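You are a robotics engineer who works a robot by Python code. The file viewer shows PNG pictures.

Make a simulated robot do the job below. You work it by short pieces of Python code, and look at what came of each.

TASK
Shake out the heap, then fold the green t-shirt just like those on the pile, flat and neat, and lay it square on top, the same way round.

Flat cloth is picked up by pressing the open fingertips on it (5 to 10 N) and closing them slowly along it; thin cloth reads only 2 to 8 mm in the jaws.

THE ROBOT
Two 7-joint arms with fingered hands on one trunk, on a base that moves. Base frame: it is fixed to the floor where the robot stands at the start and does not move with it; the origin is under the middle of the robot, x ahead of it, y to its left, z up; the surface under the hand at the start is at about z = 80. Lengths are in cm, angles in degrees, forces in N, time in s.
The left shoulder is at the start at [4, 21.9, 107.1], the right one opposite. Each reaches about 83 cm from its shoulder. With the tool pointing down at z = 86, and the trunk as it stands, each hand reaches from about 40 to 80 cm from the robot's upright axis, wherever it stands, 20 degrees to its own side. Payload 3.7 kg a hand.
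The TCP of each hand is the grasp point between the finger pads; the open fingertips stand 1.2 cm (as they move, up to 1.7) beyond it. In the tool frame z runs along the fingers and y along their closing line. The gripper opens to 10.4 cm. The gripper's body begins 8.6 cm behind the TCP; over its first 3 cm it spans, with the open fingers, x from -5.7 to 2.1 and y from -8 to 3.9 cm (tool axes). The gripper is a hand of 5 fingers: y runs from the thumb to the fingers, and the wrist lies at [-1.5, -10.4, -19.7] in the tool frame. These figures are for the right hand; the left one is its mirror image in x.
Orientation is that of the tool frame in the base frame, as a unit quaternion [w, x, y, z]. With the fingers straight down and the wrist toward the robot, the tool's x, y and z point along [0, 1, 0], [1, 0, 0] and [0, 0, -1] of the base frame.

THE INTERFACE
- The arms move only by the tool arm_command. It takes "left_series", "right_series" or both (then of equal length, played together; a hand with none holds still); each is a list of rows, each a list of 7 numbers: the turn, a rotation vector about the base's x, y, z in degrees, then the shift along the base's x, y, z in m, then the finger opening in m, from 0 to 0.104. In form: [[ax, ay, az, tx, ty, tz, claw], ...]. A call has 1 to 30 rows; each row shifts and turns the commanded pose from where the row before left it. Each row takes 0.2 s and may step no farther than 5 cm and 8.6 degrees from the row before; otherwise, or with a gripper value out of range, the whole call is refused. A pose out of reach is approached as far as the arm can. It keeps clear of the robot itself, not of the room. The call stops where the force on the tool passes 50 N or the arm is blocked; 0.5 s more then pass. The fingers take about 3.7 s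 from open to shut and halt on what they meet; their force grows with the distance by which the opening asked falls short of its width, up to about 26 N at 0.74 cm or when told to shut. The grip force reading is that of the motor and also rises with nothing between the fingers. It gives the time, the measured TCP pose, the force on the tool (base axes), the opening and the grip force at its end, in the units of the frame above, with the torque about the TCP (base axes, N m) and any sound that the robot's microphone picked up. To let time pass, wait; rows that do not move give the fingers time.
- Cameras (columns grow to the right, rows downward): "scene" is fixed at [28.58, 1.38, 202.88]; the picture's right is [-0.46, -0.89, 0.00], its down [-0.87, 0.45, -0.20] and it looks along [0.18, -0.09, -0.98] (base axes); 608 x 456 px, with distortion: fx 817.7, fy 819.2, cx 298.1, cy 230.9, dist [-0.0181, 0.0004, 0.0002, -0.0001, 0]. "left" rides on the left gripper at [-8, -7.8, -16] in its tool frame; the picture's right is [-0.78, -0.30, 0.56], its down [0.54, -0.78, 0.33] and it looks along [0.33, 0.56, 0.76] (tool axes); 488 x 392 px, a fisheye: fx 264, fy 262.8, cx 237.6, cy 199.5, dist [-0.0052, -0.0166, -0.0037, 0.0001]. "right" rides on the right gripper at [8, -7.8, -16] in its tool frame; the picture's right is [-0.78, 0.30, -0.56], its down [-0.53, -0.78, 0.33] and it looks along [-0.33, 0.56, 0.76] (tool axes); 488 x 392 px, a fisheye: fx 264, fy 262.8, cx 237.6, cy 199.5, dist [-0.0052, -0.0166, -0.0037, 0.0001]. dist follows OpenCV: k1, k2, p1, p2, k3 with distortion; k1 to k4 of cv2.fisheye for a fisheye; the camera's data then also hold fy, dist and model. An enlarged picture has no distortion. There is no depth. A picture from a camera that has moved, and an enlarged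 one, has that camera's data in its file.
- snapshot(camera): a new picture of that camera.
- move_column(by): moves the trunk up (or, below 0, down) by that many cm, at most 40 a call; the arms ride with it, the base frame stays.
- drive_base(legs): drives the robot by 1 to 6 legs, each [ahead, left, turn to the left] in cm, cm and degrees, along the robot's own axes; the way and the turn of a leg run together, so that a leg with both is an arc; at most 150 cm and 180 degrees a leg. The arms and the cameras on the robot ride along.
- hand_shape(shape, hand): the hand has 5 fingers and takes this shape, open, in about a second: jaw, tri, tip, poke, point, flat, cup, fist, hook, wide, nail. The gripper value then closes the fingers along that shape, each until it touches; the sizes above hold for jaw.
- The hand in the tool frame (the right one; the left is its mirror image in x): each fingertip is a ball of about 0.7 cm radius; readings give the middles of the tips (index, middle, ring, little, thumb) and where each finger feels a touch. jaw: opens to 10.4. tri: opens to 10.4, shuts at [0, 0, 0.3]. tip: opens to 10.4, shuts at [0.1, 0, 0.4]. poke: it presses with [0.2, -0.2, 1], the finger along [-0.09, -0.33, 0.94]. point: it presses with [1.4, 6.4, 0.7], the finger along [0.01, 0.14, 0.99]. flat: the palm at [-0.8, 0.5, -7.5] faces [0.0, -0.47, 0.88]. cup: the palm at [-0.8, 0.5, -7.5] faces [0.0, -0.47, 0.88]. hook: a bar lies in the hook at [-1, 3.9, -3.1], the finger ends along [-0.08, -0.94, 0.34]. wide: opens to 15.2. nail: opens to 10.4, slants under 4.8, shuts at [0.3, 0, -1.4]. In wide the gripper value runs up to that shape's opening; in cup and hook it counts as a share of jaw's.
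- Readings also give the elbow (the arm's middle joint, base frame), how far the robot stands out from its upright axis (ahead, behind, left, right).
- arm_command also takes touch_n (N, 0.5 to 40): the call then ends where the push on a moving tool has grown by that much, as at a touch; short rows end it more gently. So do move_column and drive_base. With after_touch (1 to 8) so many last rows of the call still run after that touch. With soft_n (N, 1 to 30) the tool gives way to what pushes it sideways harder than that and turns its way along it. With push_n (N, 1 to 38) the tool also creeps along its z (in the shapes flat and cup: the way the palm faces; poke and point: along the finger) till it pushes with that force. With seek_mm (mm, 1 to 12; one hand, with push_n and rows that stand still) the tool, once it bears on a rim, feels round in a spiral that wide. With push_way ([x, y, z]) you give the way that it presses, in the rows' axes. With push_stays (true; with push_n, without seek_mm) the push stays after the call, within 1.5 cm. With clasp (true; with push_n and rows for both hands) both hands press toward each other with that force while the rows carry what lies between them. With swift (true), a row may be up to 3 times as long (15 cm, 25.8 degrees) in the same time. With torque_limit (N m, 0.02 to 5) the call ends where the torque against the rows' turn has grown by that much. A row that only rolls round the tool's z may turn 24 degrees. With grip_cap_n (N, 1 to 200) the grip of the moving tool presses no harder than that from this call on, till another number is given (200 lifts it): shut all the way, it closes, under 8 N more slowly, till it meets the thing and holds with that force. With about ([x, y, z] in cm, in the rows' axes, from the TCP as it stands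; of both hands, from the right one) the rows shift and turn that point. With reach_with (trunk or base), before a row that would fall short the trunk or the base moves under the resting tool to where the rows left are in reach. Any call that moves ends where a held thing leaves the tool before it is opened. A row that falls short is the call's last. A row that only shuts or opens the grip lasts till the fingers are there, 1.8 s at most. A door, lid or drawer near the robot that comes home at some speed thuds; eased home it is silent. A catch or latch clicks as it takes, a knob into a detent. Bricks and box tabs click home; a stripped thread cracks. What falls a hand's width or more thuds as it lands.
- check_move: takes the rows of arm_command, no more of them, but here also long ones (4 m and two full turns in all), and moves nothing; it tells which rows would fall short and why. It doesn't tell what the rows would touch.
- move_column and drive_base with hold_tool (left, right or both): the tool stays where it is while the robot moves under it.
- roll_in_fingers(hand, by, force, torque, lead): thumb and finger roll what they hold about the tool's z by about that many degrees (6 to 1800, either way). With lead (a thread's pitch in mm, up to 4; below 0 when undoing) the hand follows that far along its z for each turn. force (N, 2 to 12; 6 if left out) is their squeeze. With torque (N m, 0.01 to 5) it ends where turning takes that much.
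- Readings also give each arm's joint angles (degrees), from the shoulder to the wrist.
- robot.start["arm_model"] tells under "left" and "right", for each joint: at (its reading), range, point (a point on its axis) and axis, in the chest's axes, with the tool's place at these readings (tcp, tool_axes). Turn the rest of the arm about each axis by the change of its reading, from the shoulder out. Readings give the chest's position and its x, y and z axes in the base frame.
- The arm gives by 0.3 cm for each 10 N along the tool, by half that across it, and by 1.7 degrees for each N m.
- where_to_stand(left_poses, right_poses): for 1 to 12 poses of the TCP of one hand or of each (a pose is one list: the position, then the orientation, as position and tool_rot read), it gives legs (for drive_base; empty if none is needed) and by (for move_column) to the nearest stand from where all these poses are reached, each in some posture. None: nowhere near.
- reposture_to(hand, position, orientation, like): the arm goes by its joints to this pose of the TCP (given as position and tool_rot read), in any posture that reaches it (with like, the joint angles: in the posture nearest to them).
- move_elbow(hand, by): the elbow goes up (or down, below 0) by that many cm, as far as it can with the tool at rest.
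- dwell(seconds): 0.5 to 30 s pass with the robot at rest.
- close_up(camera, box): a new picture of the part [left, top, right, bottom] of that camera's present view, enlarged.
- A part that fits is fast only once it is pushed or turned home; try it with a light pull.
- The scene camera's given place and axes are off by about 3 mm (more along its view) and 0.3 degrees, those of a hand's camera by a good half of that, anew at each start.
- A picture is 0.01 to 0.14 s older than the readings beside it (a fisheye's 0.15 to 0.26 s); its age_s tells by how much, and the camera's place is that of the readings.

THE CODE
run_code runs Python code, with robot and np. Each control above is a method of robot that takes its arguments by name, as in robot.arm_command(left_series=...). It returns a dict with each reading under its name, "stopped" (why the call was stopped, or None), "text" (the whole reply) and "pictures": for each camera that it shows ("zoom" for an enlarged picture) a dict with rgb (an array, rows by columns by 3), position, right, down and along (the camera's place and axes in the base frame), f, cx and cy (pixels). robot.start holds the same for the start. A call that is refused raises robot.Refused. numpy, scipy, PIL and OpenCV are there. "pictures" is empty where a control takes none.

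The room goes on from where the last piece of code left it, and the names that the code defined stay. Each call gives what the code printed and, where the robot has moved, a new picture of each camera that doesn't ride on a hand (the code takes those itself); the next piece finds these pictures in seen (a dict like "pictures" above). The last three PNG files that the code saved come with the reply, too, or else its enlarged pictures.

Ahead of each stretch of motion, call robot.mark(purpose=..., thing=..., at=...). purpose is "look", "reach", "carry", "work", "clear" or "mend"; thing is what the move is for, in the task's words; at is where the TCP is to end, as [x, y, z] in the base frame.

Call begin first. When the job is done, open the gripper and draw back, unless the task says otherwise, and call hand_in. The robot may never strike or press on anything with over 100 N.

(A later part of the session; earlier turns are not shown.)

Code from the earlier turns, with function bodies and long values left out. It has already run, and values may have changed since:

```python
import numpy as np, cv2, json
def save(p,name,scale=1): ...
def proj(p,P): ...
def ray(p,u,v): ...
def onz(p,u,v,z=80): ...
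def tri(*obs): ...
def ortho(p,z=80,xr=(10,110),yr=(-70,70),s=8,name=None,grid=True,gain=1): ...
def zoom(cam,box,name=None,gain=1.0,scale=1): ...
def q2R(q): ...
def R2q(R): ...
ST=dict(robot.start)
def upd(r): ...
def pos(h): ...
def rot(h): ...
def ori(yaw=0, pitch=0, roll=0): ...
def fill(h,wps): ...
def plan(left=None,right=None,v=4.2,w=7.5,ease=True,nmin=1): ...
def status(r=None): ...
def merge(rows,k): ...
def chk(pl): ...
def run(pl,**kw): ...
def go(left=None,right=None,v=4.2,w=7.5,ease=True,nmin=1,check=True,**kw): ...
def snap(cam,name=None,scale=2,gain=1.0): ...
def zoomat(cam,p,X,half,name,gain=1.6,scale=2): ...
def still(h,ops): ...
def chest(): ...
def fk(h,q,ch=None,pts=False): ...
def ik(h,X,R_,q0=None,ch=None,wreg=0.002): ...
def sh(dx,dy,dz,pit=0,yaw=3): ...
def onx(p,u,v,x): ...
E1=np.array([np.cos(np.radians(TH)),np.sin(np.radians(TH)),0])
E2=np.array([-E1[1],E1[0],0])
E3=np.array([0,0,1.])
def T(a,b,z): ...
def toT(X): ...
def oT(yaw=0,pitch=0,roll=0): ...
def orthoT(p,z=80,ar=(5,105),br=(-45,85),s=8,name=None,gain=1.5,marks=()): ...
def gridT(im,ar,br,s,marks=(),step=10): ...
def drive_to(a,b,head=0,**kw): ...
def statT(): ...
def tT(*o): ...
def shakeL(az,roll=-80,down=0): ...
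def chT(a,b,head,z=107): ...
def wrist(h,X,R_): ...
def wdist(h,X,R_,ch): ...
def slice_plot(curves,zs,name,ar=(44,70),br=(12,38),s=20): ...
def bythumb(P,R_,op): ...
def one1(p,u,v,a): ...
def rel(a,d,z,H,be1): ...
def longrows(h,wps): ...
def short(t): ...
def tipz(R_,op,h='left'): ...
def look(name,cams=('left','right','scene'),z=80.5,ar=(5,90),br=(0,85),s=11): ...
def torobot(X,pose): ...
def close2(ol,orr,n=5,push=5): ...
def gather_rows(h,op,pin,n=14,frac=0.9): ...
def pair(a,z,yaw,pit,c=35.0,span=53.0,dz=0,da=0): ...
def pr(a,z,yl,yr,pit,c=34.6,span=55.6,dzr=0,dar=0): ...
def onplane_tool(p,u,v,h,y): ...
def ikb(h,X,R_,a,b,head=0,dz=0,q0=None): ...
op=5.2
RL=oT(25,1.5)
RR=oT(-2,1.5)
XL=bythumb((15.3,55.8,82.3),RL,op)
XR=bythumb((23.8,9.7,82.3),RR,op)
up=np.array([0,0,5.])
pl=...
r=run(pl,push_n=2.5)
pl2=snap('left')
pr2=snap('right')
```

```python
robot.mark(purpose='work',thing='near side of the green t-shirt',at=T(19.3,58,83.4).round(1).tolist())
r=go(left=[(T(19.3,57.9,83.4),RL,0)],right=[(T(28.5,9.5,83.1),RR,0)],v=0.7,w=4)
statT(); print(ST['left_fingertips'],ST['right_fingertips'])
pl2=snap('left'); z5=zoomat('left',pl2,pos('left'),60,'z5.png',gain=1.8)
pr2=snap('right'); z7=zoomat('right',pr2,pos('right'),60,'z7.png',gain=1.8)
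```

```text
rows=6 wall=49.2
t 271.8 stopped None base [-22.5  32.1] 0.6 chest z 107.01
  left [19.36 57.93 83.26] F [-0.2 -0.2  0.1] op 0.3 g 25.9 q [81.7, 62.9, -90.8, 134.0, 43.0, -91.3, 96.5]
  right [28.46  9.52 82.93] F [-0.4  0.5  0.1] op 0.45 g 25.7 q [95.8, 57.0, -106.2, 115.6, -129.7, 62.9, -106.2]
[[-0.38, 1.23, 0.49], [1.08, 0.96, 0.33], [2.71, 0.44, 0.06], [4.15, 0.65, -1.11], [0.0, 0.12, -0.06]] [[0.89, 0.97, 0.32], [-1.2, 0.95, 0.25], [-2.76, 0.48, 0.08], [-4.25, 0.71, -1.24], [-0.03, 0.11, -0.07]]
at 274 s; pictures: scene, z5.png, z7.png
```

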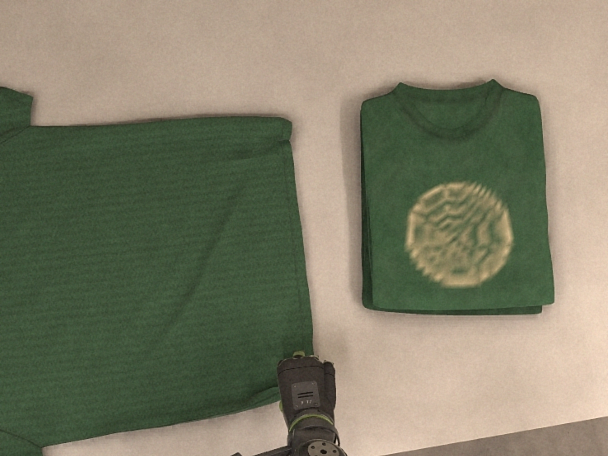

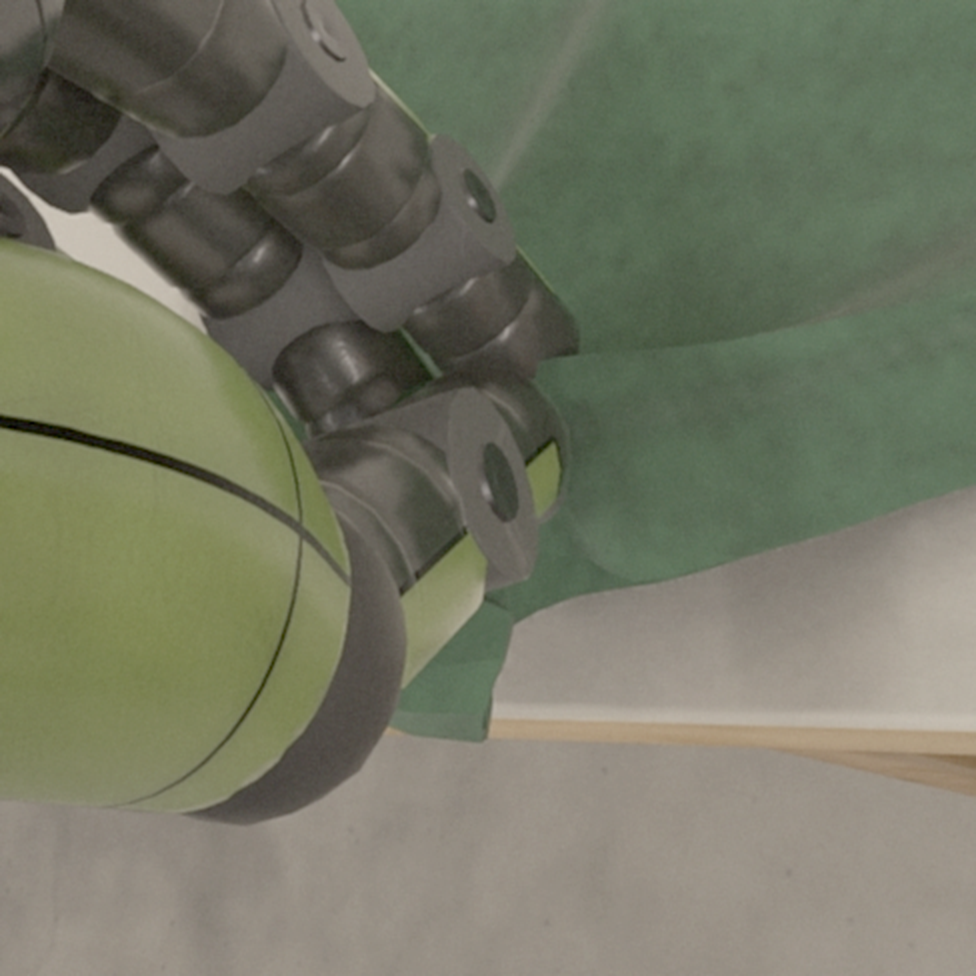

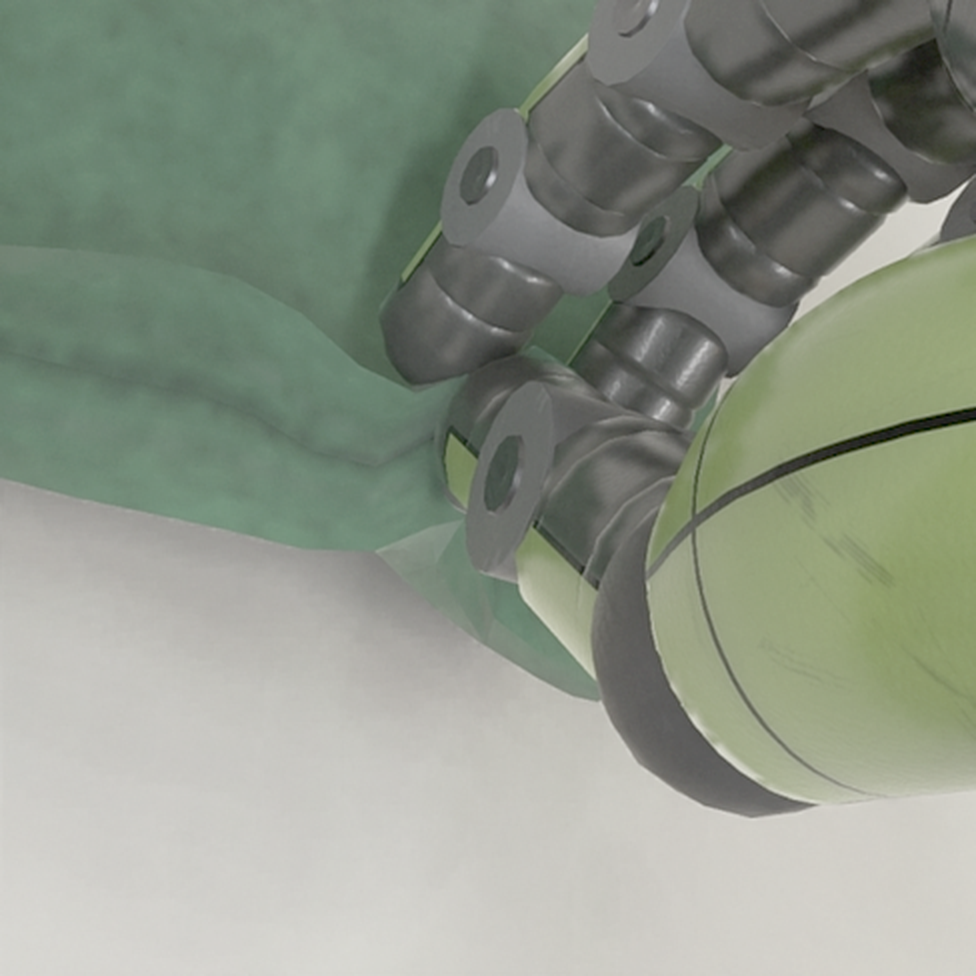

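```python
robot.mark(purpose='work',thing='green t-shirt',at=T(6.3,55.8,83).round(1).tolist())
r=go(left=[(T(13,56.9,83),oT(24,-12),0),(T(6.3,55.8,83),oT(22,-26),0)],right=[(T(24,8.7,82.7),oT(0,-4),0),(T(19.3,7.8,82.7),oT(1,-10),0)],v=1.5,w=4)
statT()
pl2=snap('left','l.png',gain=1.5)
ps=snap('scene'); orthoT(ps,z=80.5,ar=(10,90),br=(-10,60),s=12,name='o.png',gain=1.8);
pr2=snap('right'); z7=zoomat('right',pr2,pos('right'),60,'z7.png',gain=1.8)
```

```text
rows=11 wall=65.8
t 277.1 stopped None base [-22.5  32.1] 0.6 chest z 107.25
  left [ 6.24 55.79 83.  ] F [-0.  -1.  -0.2] op 0.29 g 25.9 q [81.7, 71.6, -86.0, 141.7, 74.6, -89.9, 91.6]
  right [19.26  7.79 82.71] F [-0.4 -0.2  0.1] op 0.43 g 26.5 q [97.9, 66.4, -106.2, 126.4, -117.4, 68.5, -114.1]
at 278 s; pictures: scene, l.png, o.png, z7.png
```

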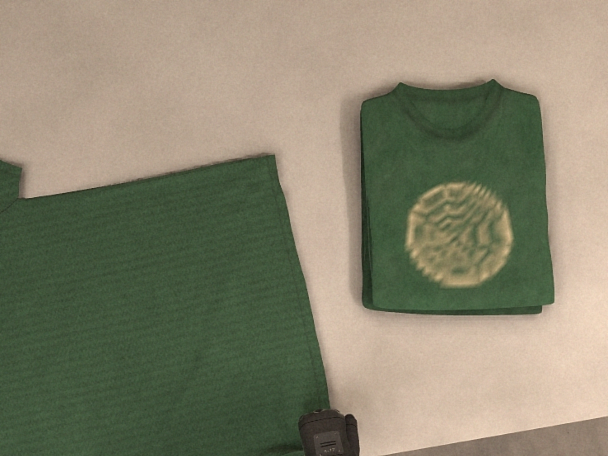

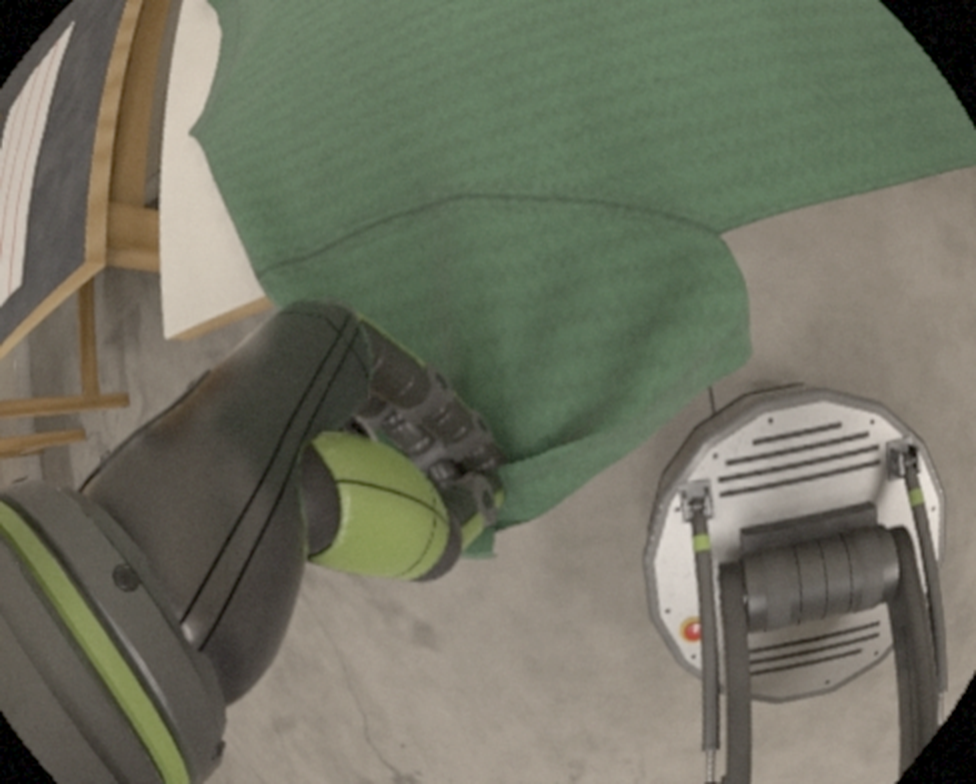

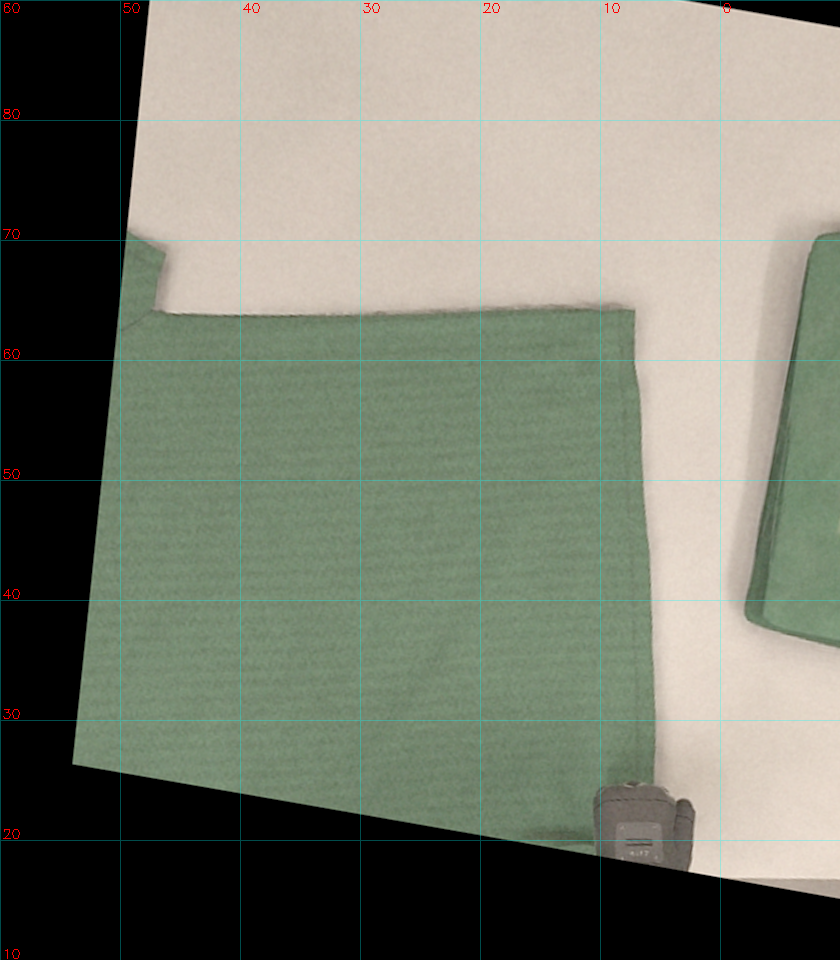

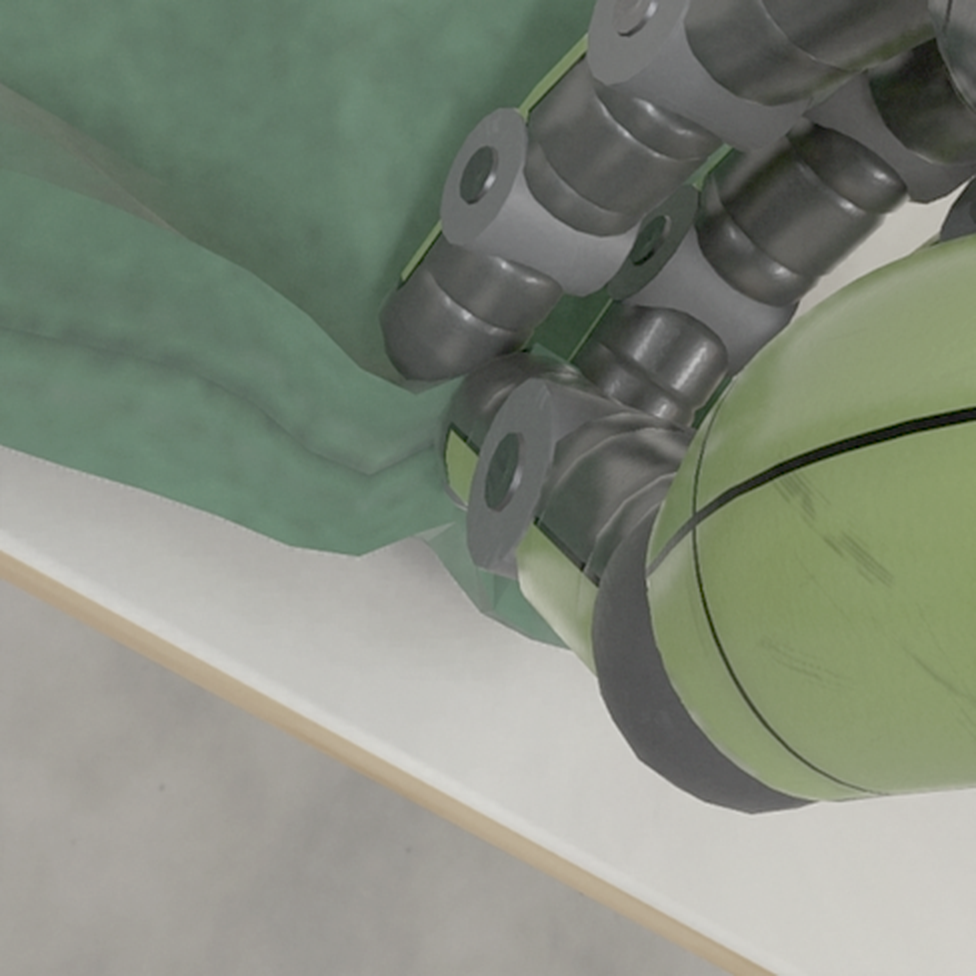

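```python
orthoT(pl2,z=80.6,ar=(0,60),br=(20,82),s=15,name='o.png',gain=1.8);
orthoT(pr2,z=80.6,ar=(5,70),br=(-5,50),s=14,name='o2.png',gain=1.8);
```

```text
at 278 s; pictures: o.png, o2.png
```

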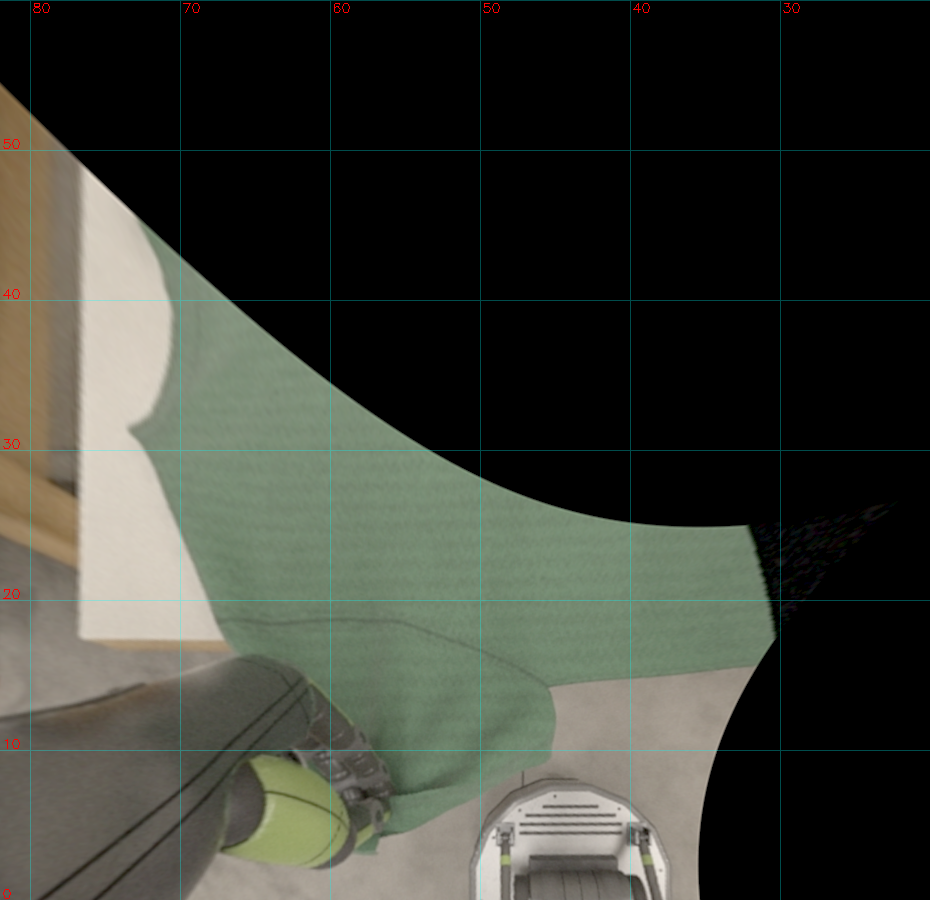

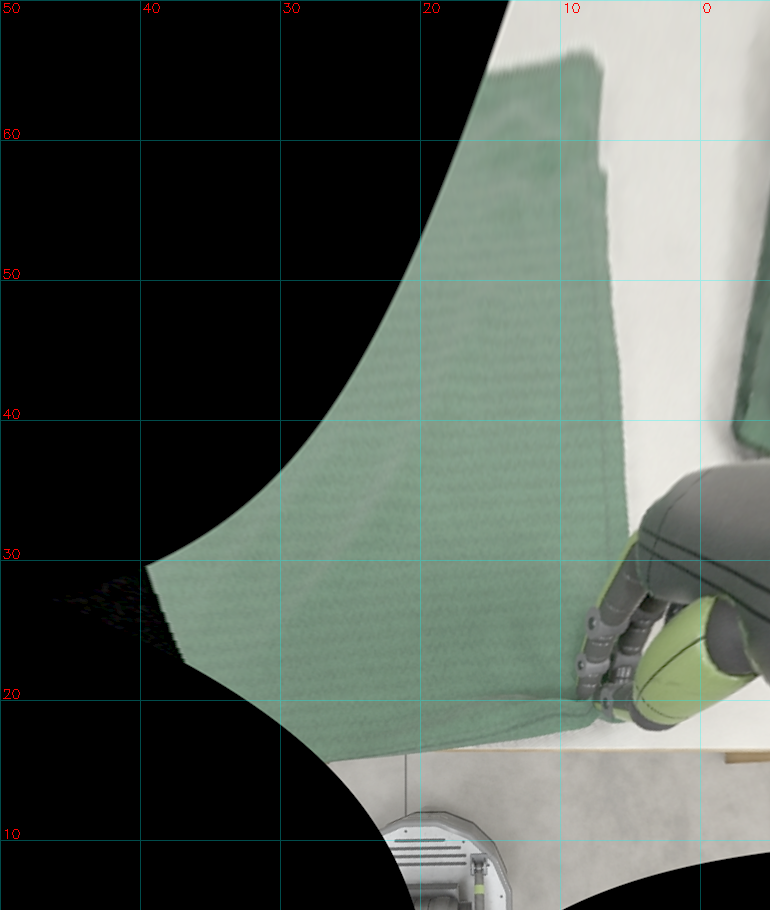

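```python
robot.mark(purpose='work',thing='near side of the green t-shirt',at=T(43,56.2,84).round(1).tolist())
wl=[];wr=[]
for th,yl,pl_p,pr_p in [(30,19,-22,-10),(60,11,-14,-7),(90,0,-6,-3),(120,-10,-3,-2),(145,-17,-2,-2),(165,-20,-2,-2)]:
    c,s=np.cos(np.radians(th)),np.sin(np.radians(th))
    wl.append((T(25.0-18.3*c,55.8+0.4*th/165,81+18*s),oT(yl,pl_p),0))
    wr.append((T(25.9-6.7*c,7.8+0.1*th/165,82+6.4*s),oT(1,pr_p),0))
print([toT(w[0]).round(1).tolist() for w in wl],[toT(w[0]).round(1).tolist() for w in wr])
r=go(left=wl,right=wr,v=2.8,w=5)
statT()
pl2=snap('left','l.png',gain=1.5)
ps=snap('scene'); orthoT(ps,z=81.2,ar=(10,90),br=(-10,60),s=12,name='o.png',gain=1.8);
pr2=snap('right','r.png',gain=1.5)
```

```text
[[9.2, 55.9, 90.0], [15.8, 56.0, 96.6], [25.0, 56.0, 99.0], [34.2, 56.1, 96.6], [40.0, 56.2, 91.3], [42.7, 56.2, 85.7]] [[20.1, 7.8, 85.2], [22.6, 7.8, 87.5], [25.9, 7.8, 88.4], [29.2, 7.9, 87.5], [31.4, 7.9, 85.7], [32.4, 7.9, 83.7]]
rows=20 wall=109.9
t 283.0 stopped None base [-22.5  32.1] 0.6 chest z 107.28
  left [42.68 56.22 85.67] F [-0.  -0.6  0. ] op 0.27 g 26.8 q [82.4, 39.0, -78.8, 67.7, 77.2, -58.8, 8.5]
  right [32.35  7.93 83.69] F [-0.8 -0.6 -0.2] op 0.43 g 25.9 q [96.8, 54.1, -105.4, 103.4, -118.7, 58.4, -120.6]
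at 283 s; pictures: scene, l.png, o.png, r.png
```

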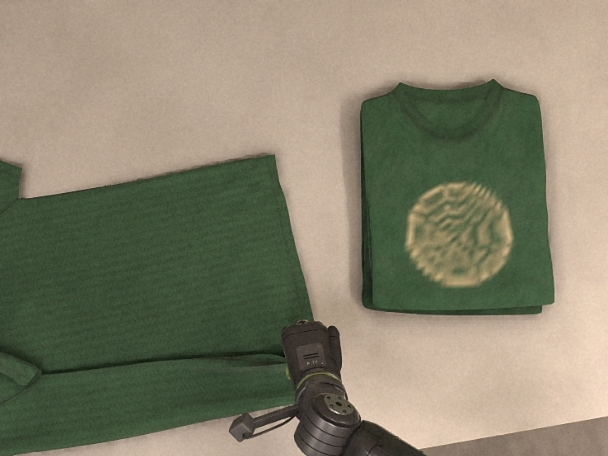

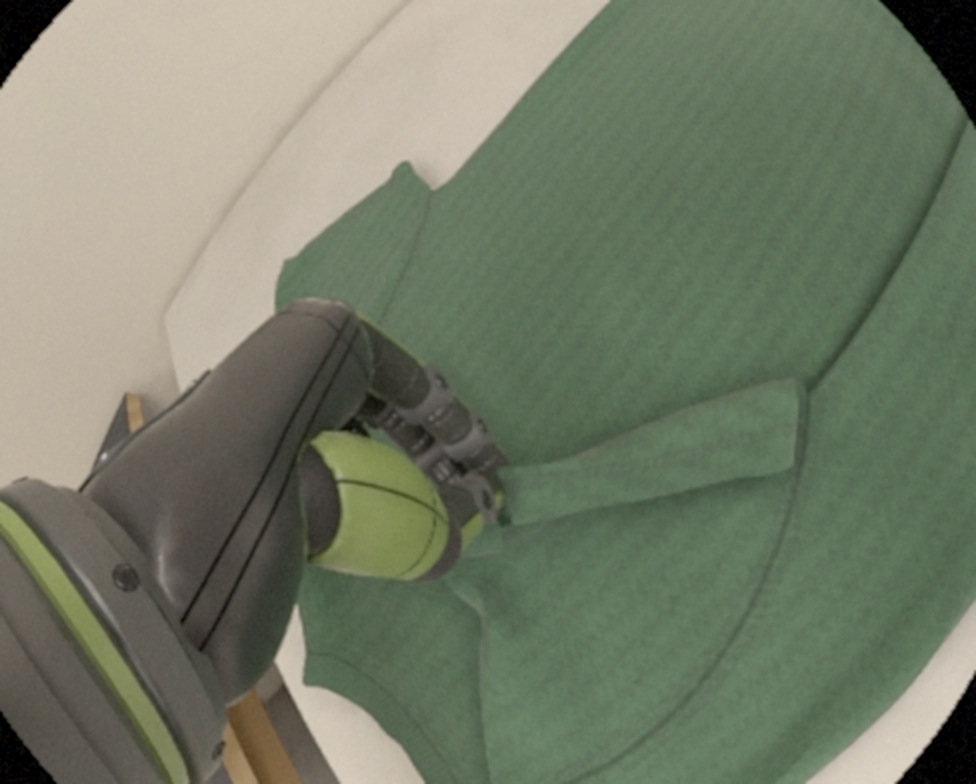

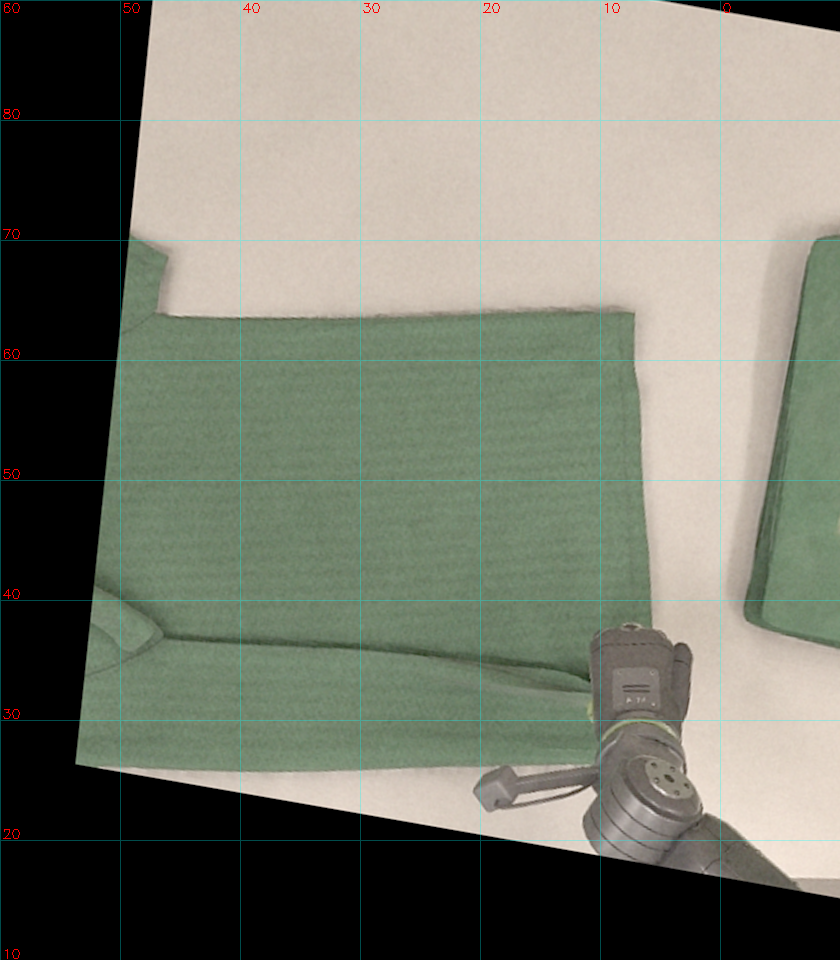

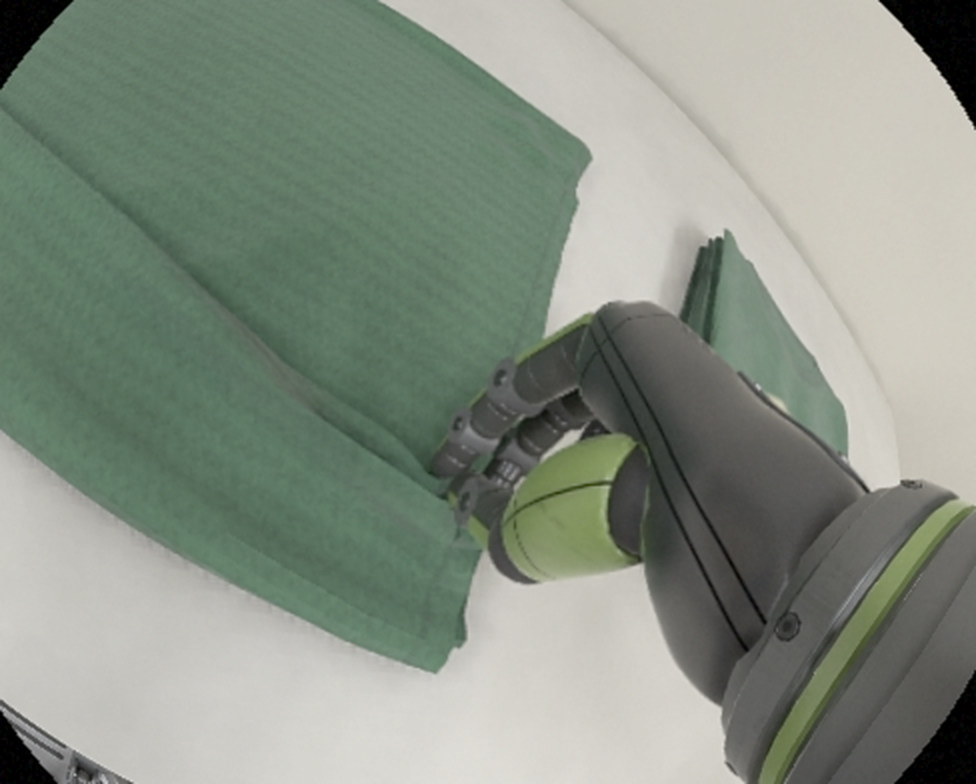

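```python
orthoT(pl2,z=81.5,ar=(20,80),br=(25,82),s=15,name='o.png',gain=1.8);
zz=zoomat('right',pr2,T(29,8,82),70,'z7.png',gain=1.8)
orthoT(zz,z=81.2,ar=(20,44),br=(-2,24),s=30,name='o2.png',gain=1.8);
```

```text
at 283 s; pictures: o.png, z7.png, o2.png
```

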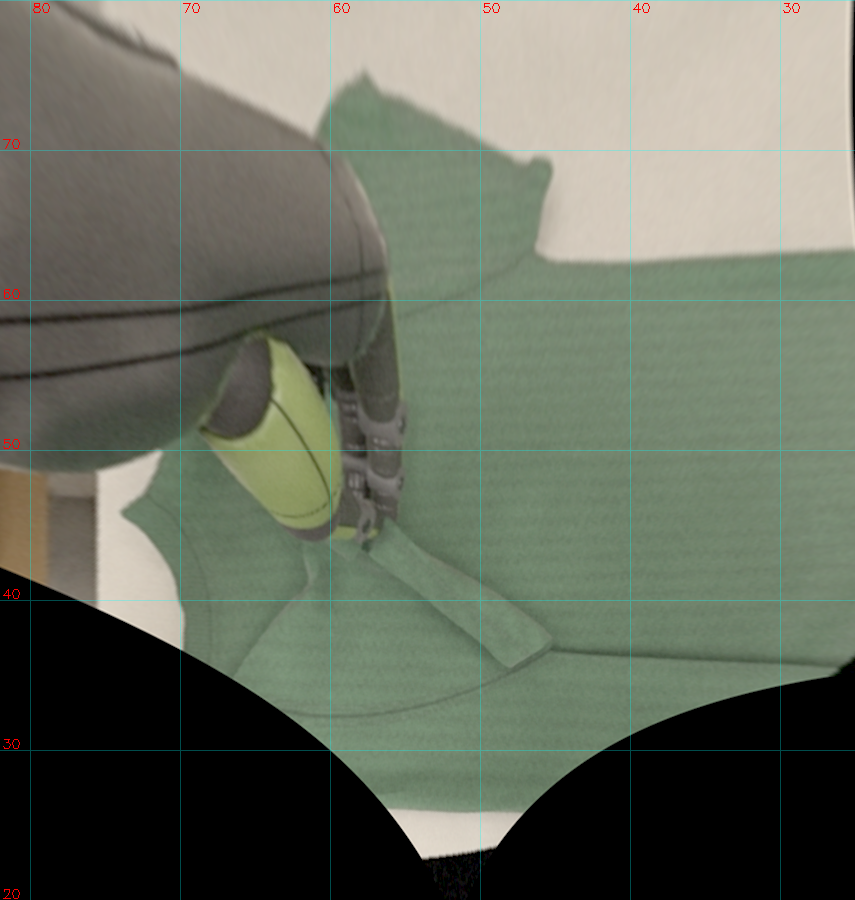

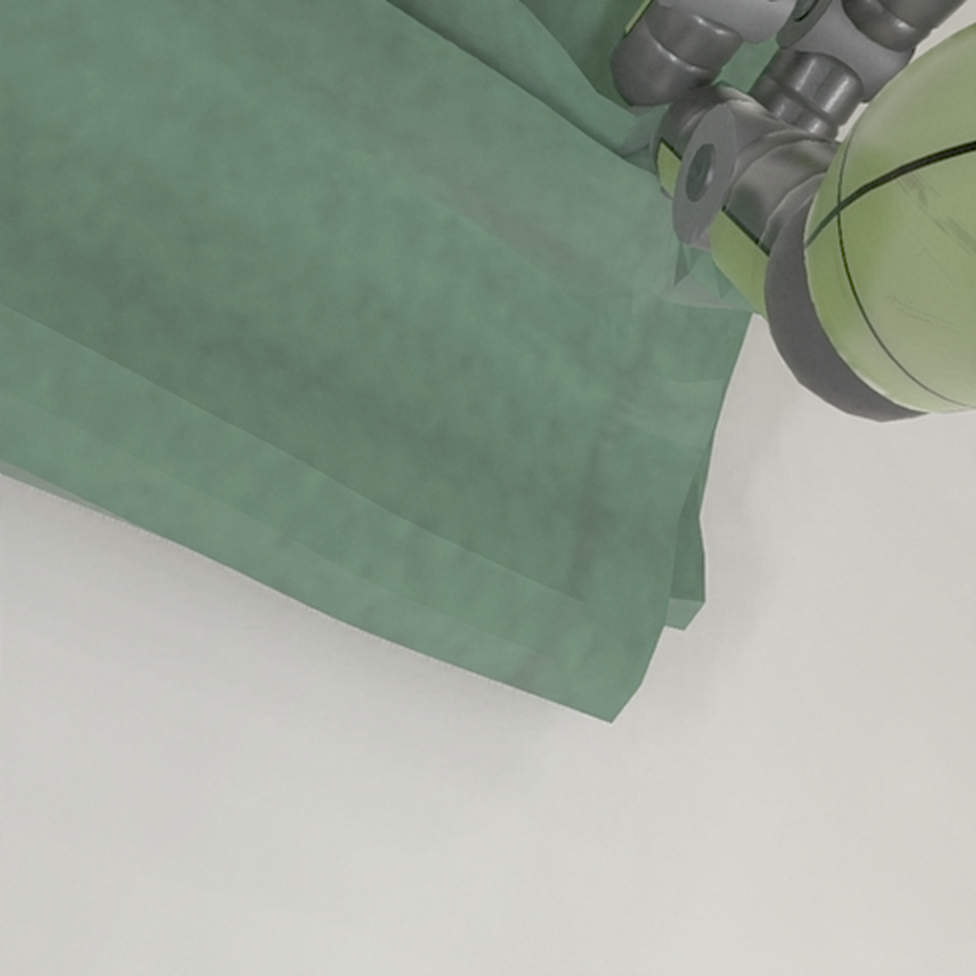

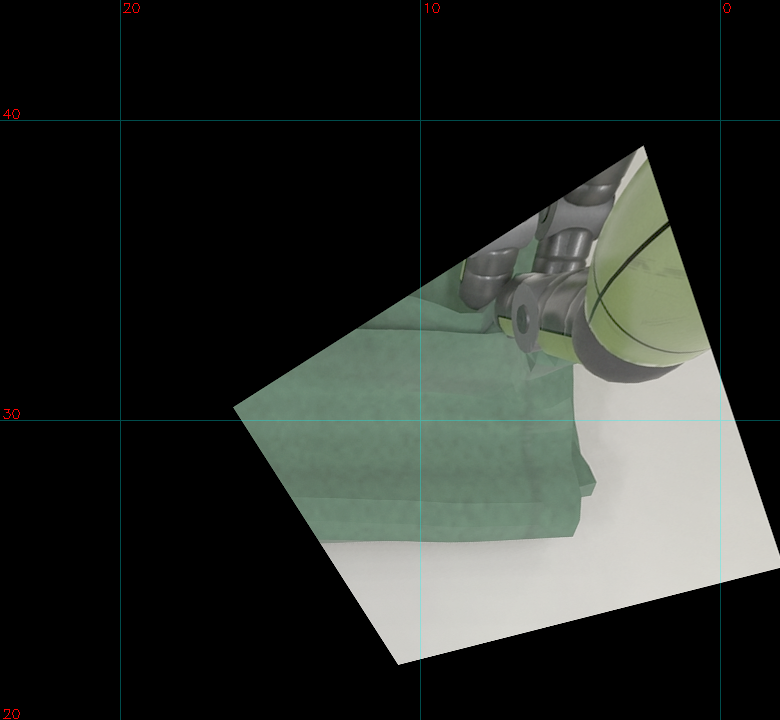

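```python
robot.mark(purpose='work',thing='near side of the green t-shirt',at=T(43,56.2,82.8).round(1).tolist())
r=go(left=[(T(42.9,56.2,82.8),oT(-22,-6),0)],right=[(T(32.6,7.9,82.6),oT(1,-4),0)],v=1.2,w=4)
robot.mark(purpose='clear',thing='near side of the green t-shirt',at=T(42,54,88).round(1).tolist())
ops=(0.8,1.4,2.0,2.6,3.2)
r=run({h:[[0,0,0,*map(float,E1*0.002+E3*0.001),o/100] for o in ops] for h in('left','right')})
r=go(left=[(T(44,56,86.5),oT(-23,-3),4),(T(42,54,89),oT(-25,0),5)],right=[(T(34,8,86),oT(1,-2),4),(T(36,8,89),oT(0,0),5)],v=2.2,w=5)
statT()
pl2=snap('left','l.png',gain=1.5)
ps=snap('scene')
pr2=snap('right','r.png',gain=1.5)
orthoT(pl2,z=81.5,ar=(20,80),br=(25,82),s=15,name='o.png',gain=1.8);
```

```text
rows=5 wall=32.2
rows=5 wall=32.6
rows=6 wall=18.0
t 287.4 stopped None base [-22.5  32.1] 0.6 chest z 107.15
  left [42.02 54.1  88.91] F [-0.3 -0.5  0.4] op 4.93 g 0.0 q [85.3, 39.2, -78.2, 71.1, 79.5, -60.5, 6.5]
  right [36.03  7.93 89.08] F [-0.4 -0.   0. ] op 4.91 g 0.1 q [100.8, 50.5, -101.8, 96.1, -112.8, 61.3, -126.3]
at 287 s; pictures: scene, l.png, r.png, o.png
```

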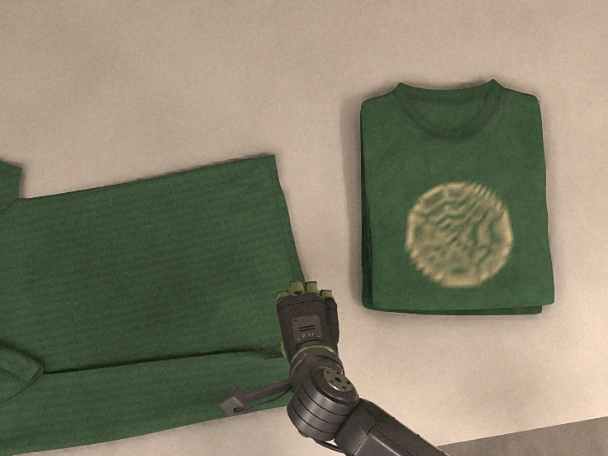

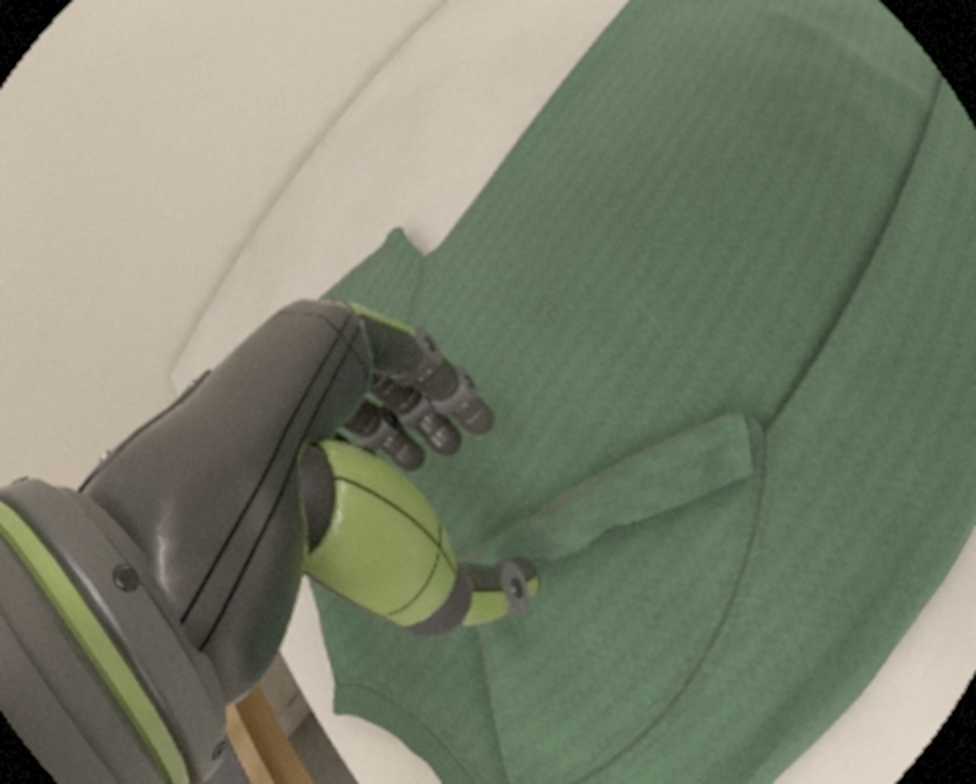

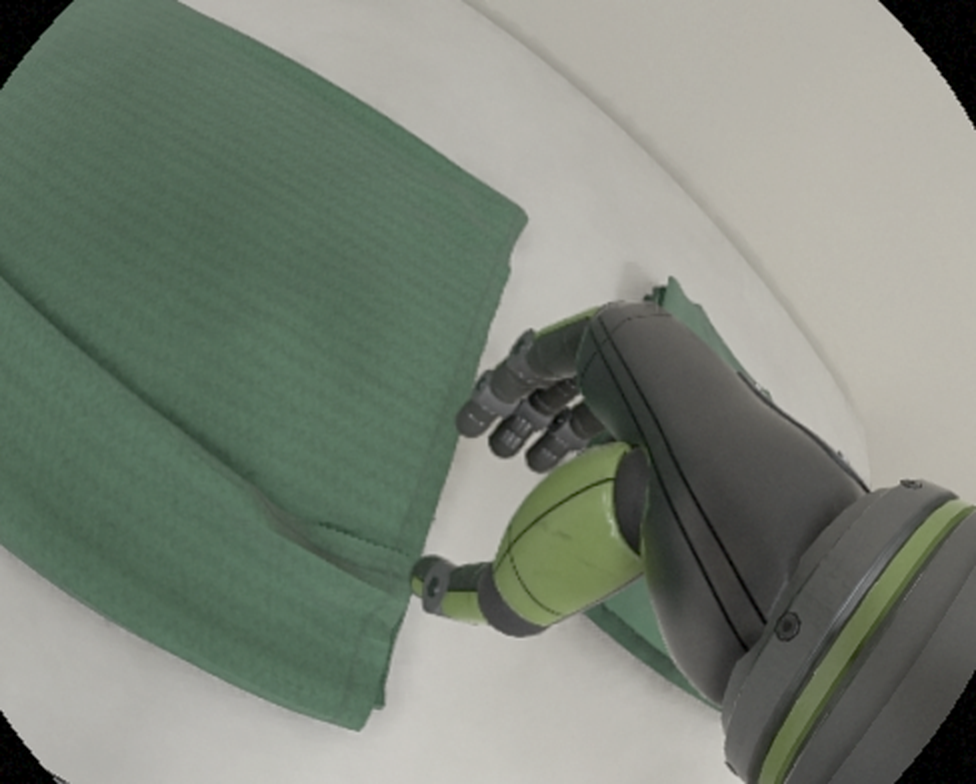

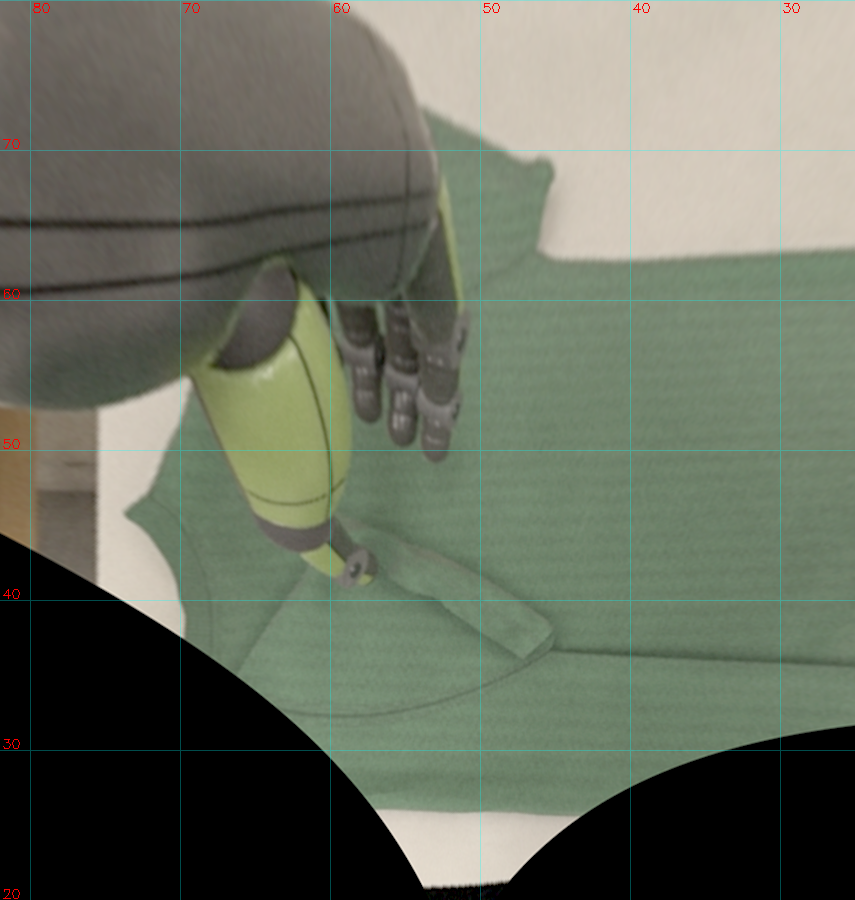

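```python
n=np.array([np.cos(np.radians(-32)),np.sin(np.radians(-32))]); op=3.3
Rw=oT(-32,3); fe=np.array([38.1,50.0]); thumb=fe-n*(op+1.4+1.3)
Xw=bythumb((thumb[0],thumb[1],81.9),Rw,op); print(toT(Xw),thumb)
robot.mark(purpose='work',thing='near cuff of the green t-shirt',at=(Xw+3.5*(n[0]*E1+n[1]*E2)).round(1).tolist())
r=go(left=[(Xw+np.array([0,0,2.5]),Rw,op),(Xw,Rw,op)],v=2.4,w=5)
N=13; d=(n[0]*E1+n[1]*E2)*(10.4-op)/2/N/100
rows=[[0,0,0,0,0,0,op/100]]*3+[[0,0,0,*map(float,d),o/100] for o in np.linspace(op,10.4,N+1)[1:]]
r=run({'left':rows},push_n=2); statT()
robot.mark(purpose='clear',thing='near cuff of the green t-shirt',at=T(48,54,90).round(1).tolist())
r=go(left=[(pos('left')+np.array([0,0,3.5]),Rw,10),(T(48,54,90),oT(-25,0),7.5)],v=2.8,w=5)
statT()
pl2=snap('left','l.png',gain=1.5)
orthoT(pl2,z=81.2,ar=(20,80),br=(25,82),s=15,name='o.png',gain=1.8);
```

```text
[34.99 51.94 82.32] [33.01171142 53.17951559]
rows=7 wall=9.4
rows=16 wall=90.9
t 292.9 stopped None base [-22.5  32.1] 0.6 chest z 107.15
  left [38.04 49.96 81.82] F [-0.7  0.2  0.7] op 10.35 g 0.0 q [75.2, 42.9, -78.2, 83.9, 73.1, -50.7, 9.5]
  right [36.04  7.95 89.04] F [-0.4 -0.   0. ] op 4.91 g 0.1 q [100.7, 50.5, -101.8, 96.1, -112.9, 61.3, -126.2]
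rows=8 wall=16.9
t 295.5 stopped None base [-22.5  32.1] 0.6 chest z 107.15
  left [48.01 54.   89.93] F [-0.4 -0.2  0.2] op 7.35 g 0.1 q [86.2, 25.7, -72.2, 44.7, 81.7, -62.1, -9.5]
  right [36.02  7.94 89.06] F [-0.3  0.2  0. ] op 4.91 g 0.1 q [100.8, 50.6, -101.8, 96.2, -113.0, 61.3, -126.1]
at 295 s; pictures: scene, l.png, o.png
```

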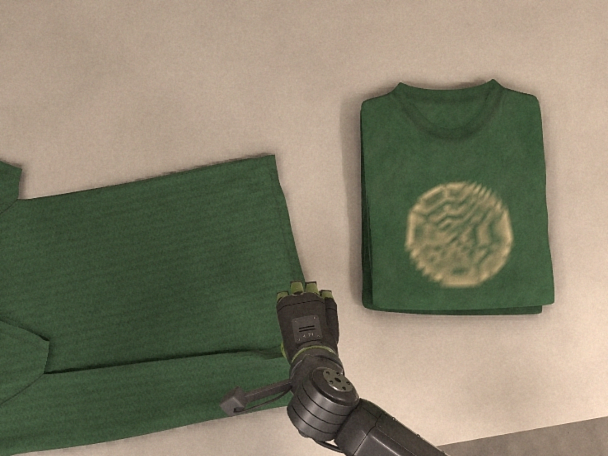

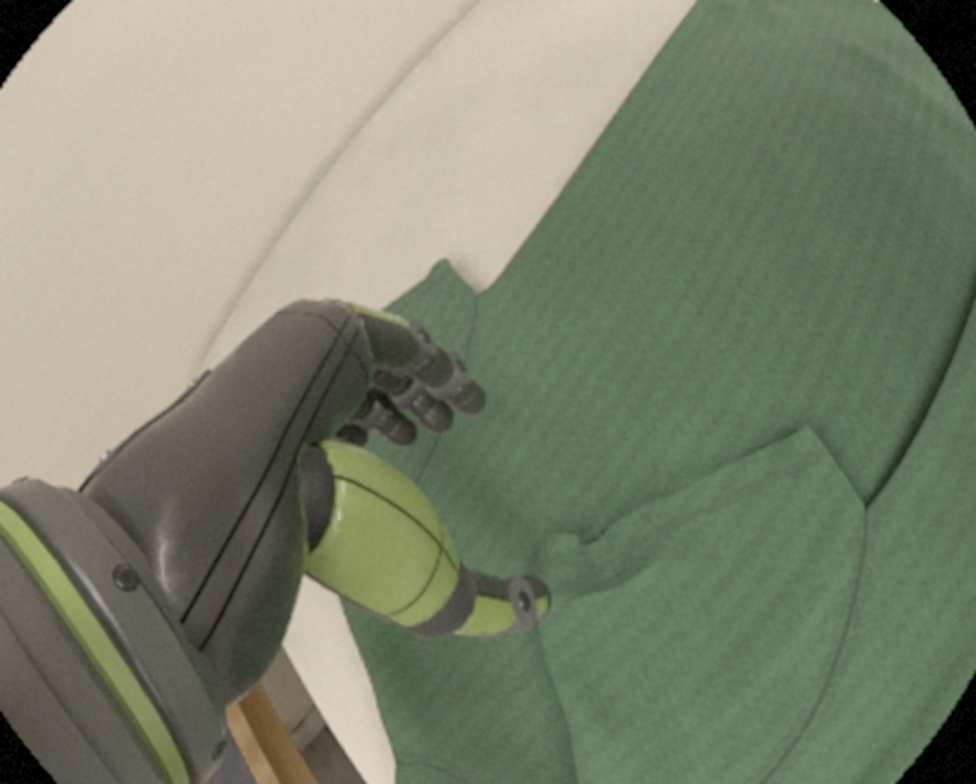

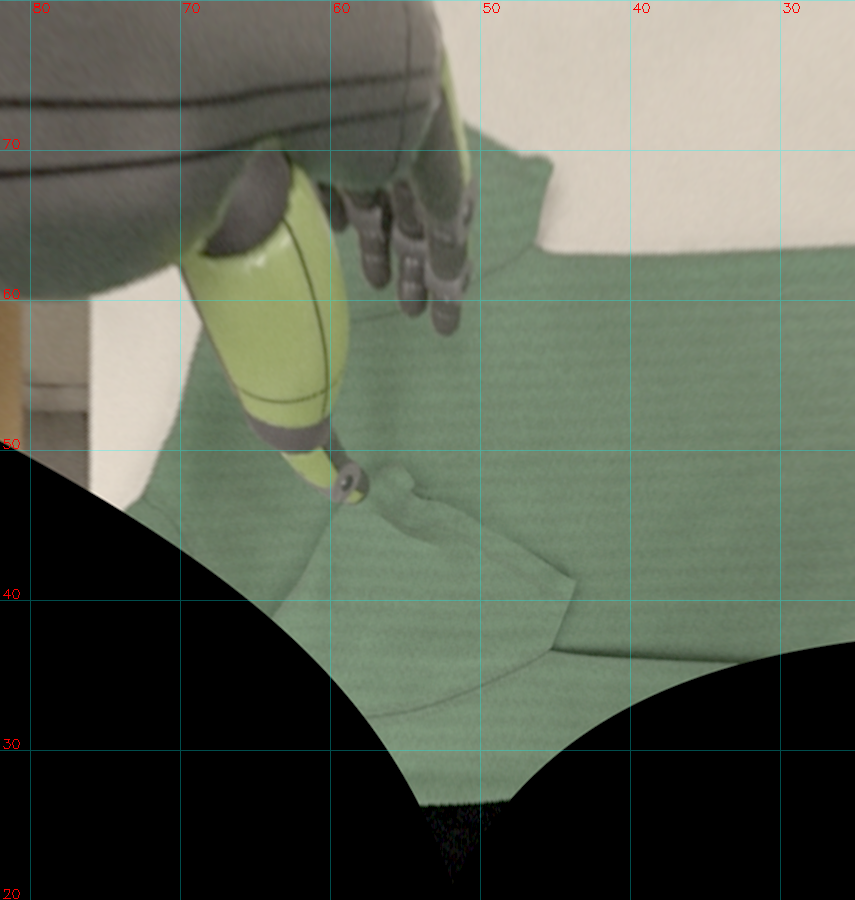

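```python
robot.mark(purpose='reach',thing='far side of the green t-shirt',at=T(68.5,57,90).round(1).tolist())
r=drive_to(-1.8,35,0)
statT(); print([l for l in r['text'].split('\n') if 'cut' in l or 'bump' in l or 'sound' in l])
pl2=snap('left','l.png',gain=1.5)
z4=zoomat('left',pl2,T(70,54,81),100,None)
orthoT(z4,z=80.8,ar=(55,85),br=(38,70),s=28,name='o.png',gain=1.9);
pr2=snap('right')
z7=zoomat('right',pr2,T(60,11,81),100,None)
orthoT(z7,z=80.8,ar=(48,75),br=(0,28),s=30,name='o2.png',gain=1.8);
```

```text
wall 4
t 297.9 stopped None base [-1.64 35.2 ] 0.1 chest z 107.14
  left [69.04 56.35 89.92] F [-0.2  0.   0.6] op 7.38 g 0.1 q [86.2, 25.9, -72.2, 45.1, 81.6, -62.1, -9.2]
  right [56.7  10.41 89.03] F [-0.4 -0.4  0.4] op 4.91 g 0.1 q [100.8, 50.6, -101.8, 96.2, -112.9, 61.3, -126.1]
[]
at 298 s; pictures: scene, l.png, o.png, o2.png
```

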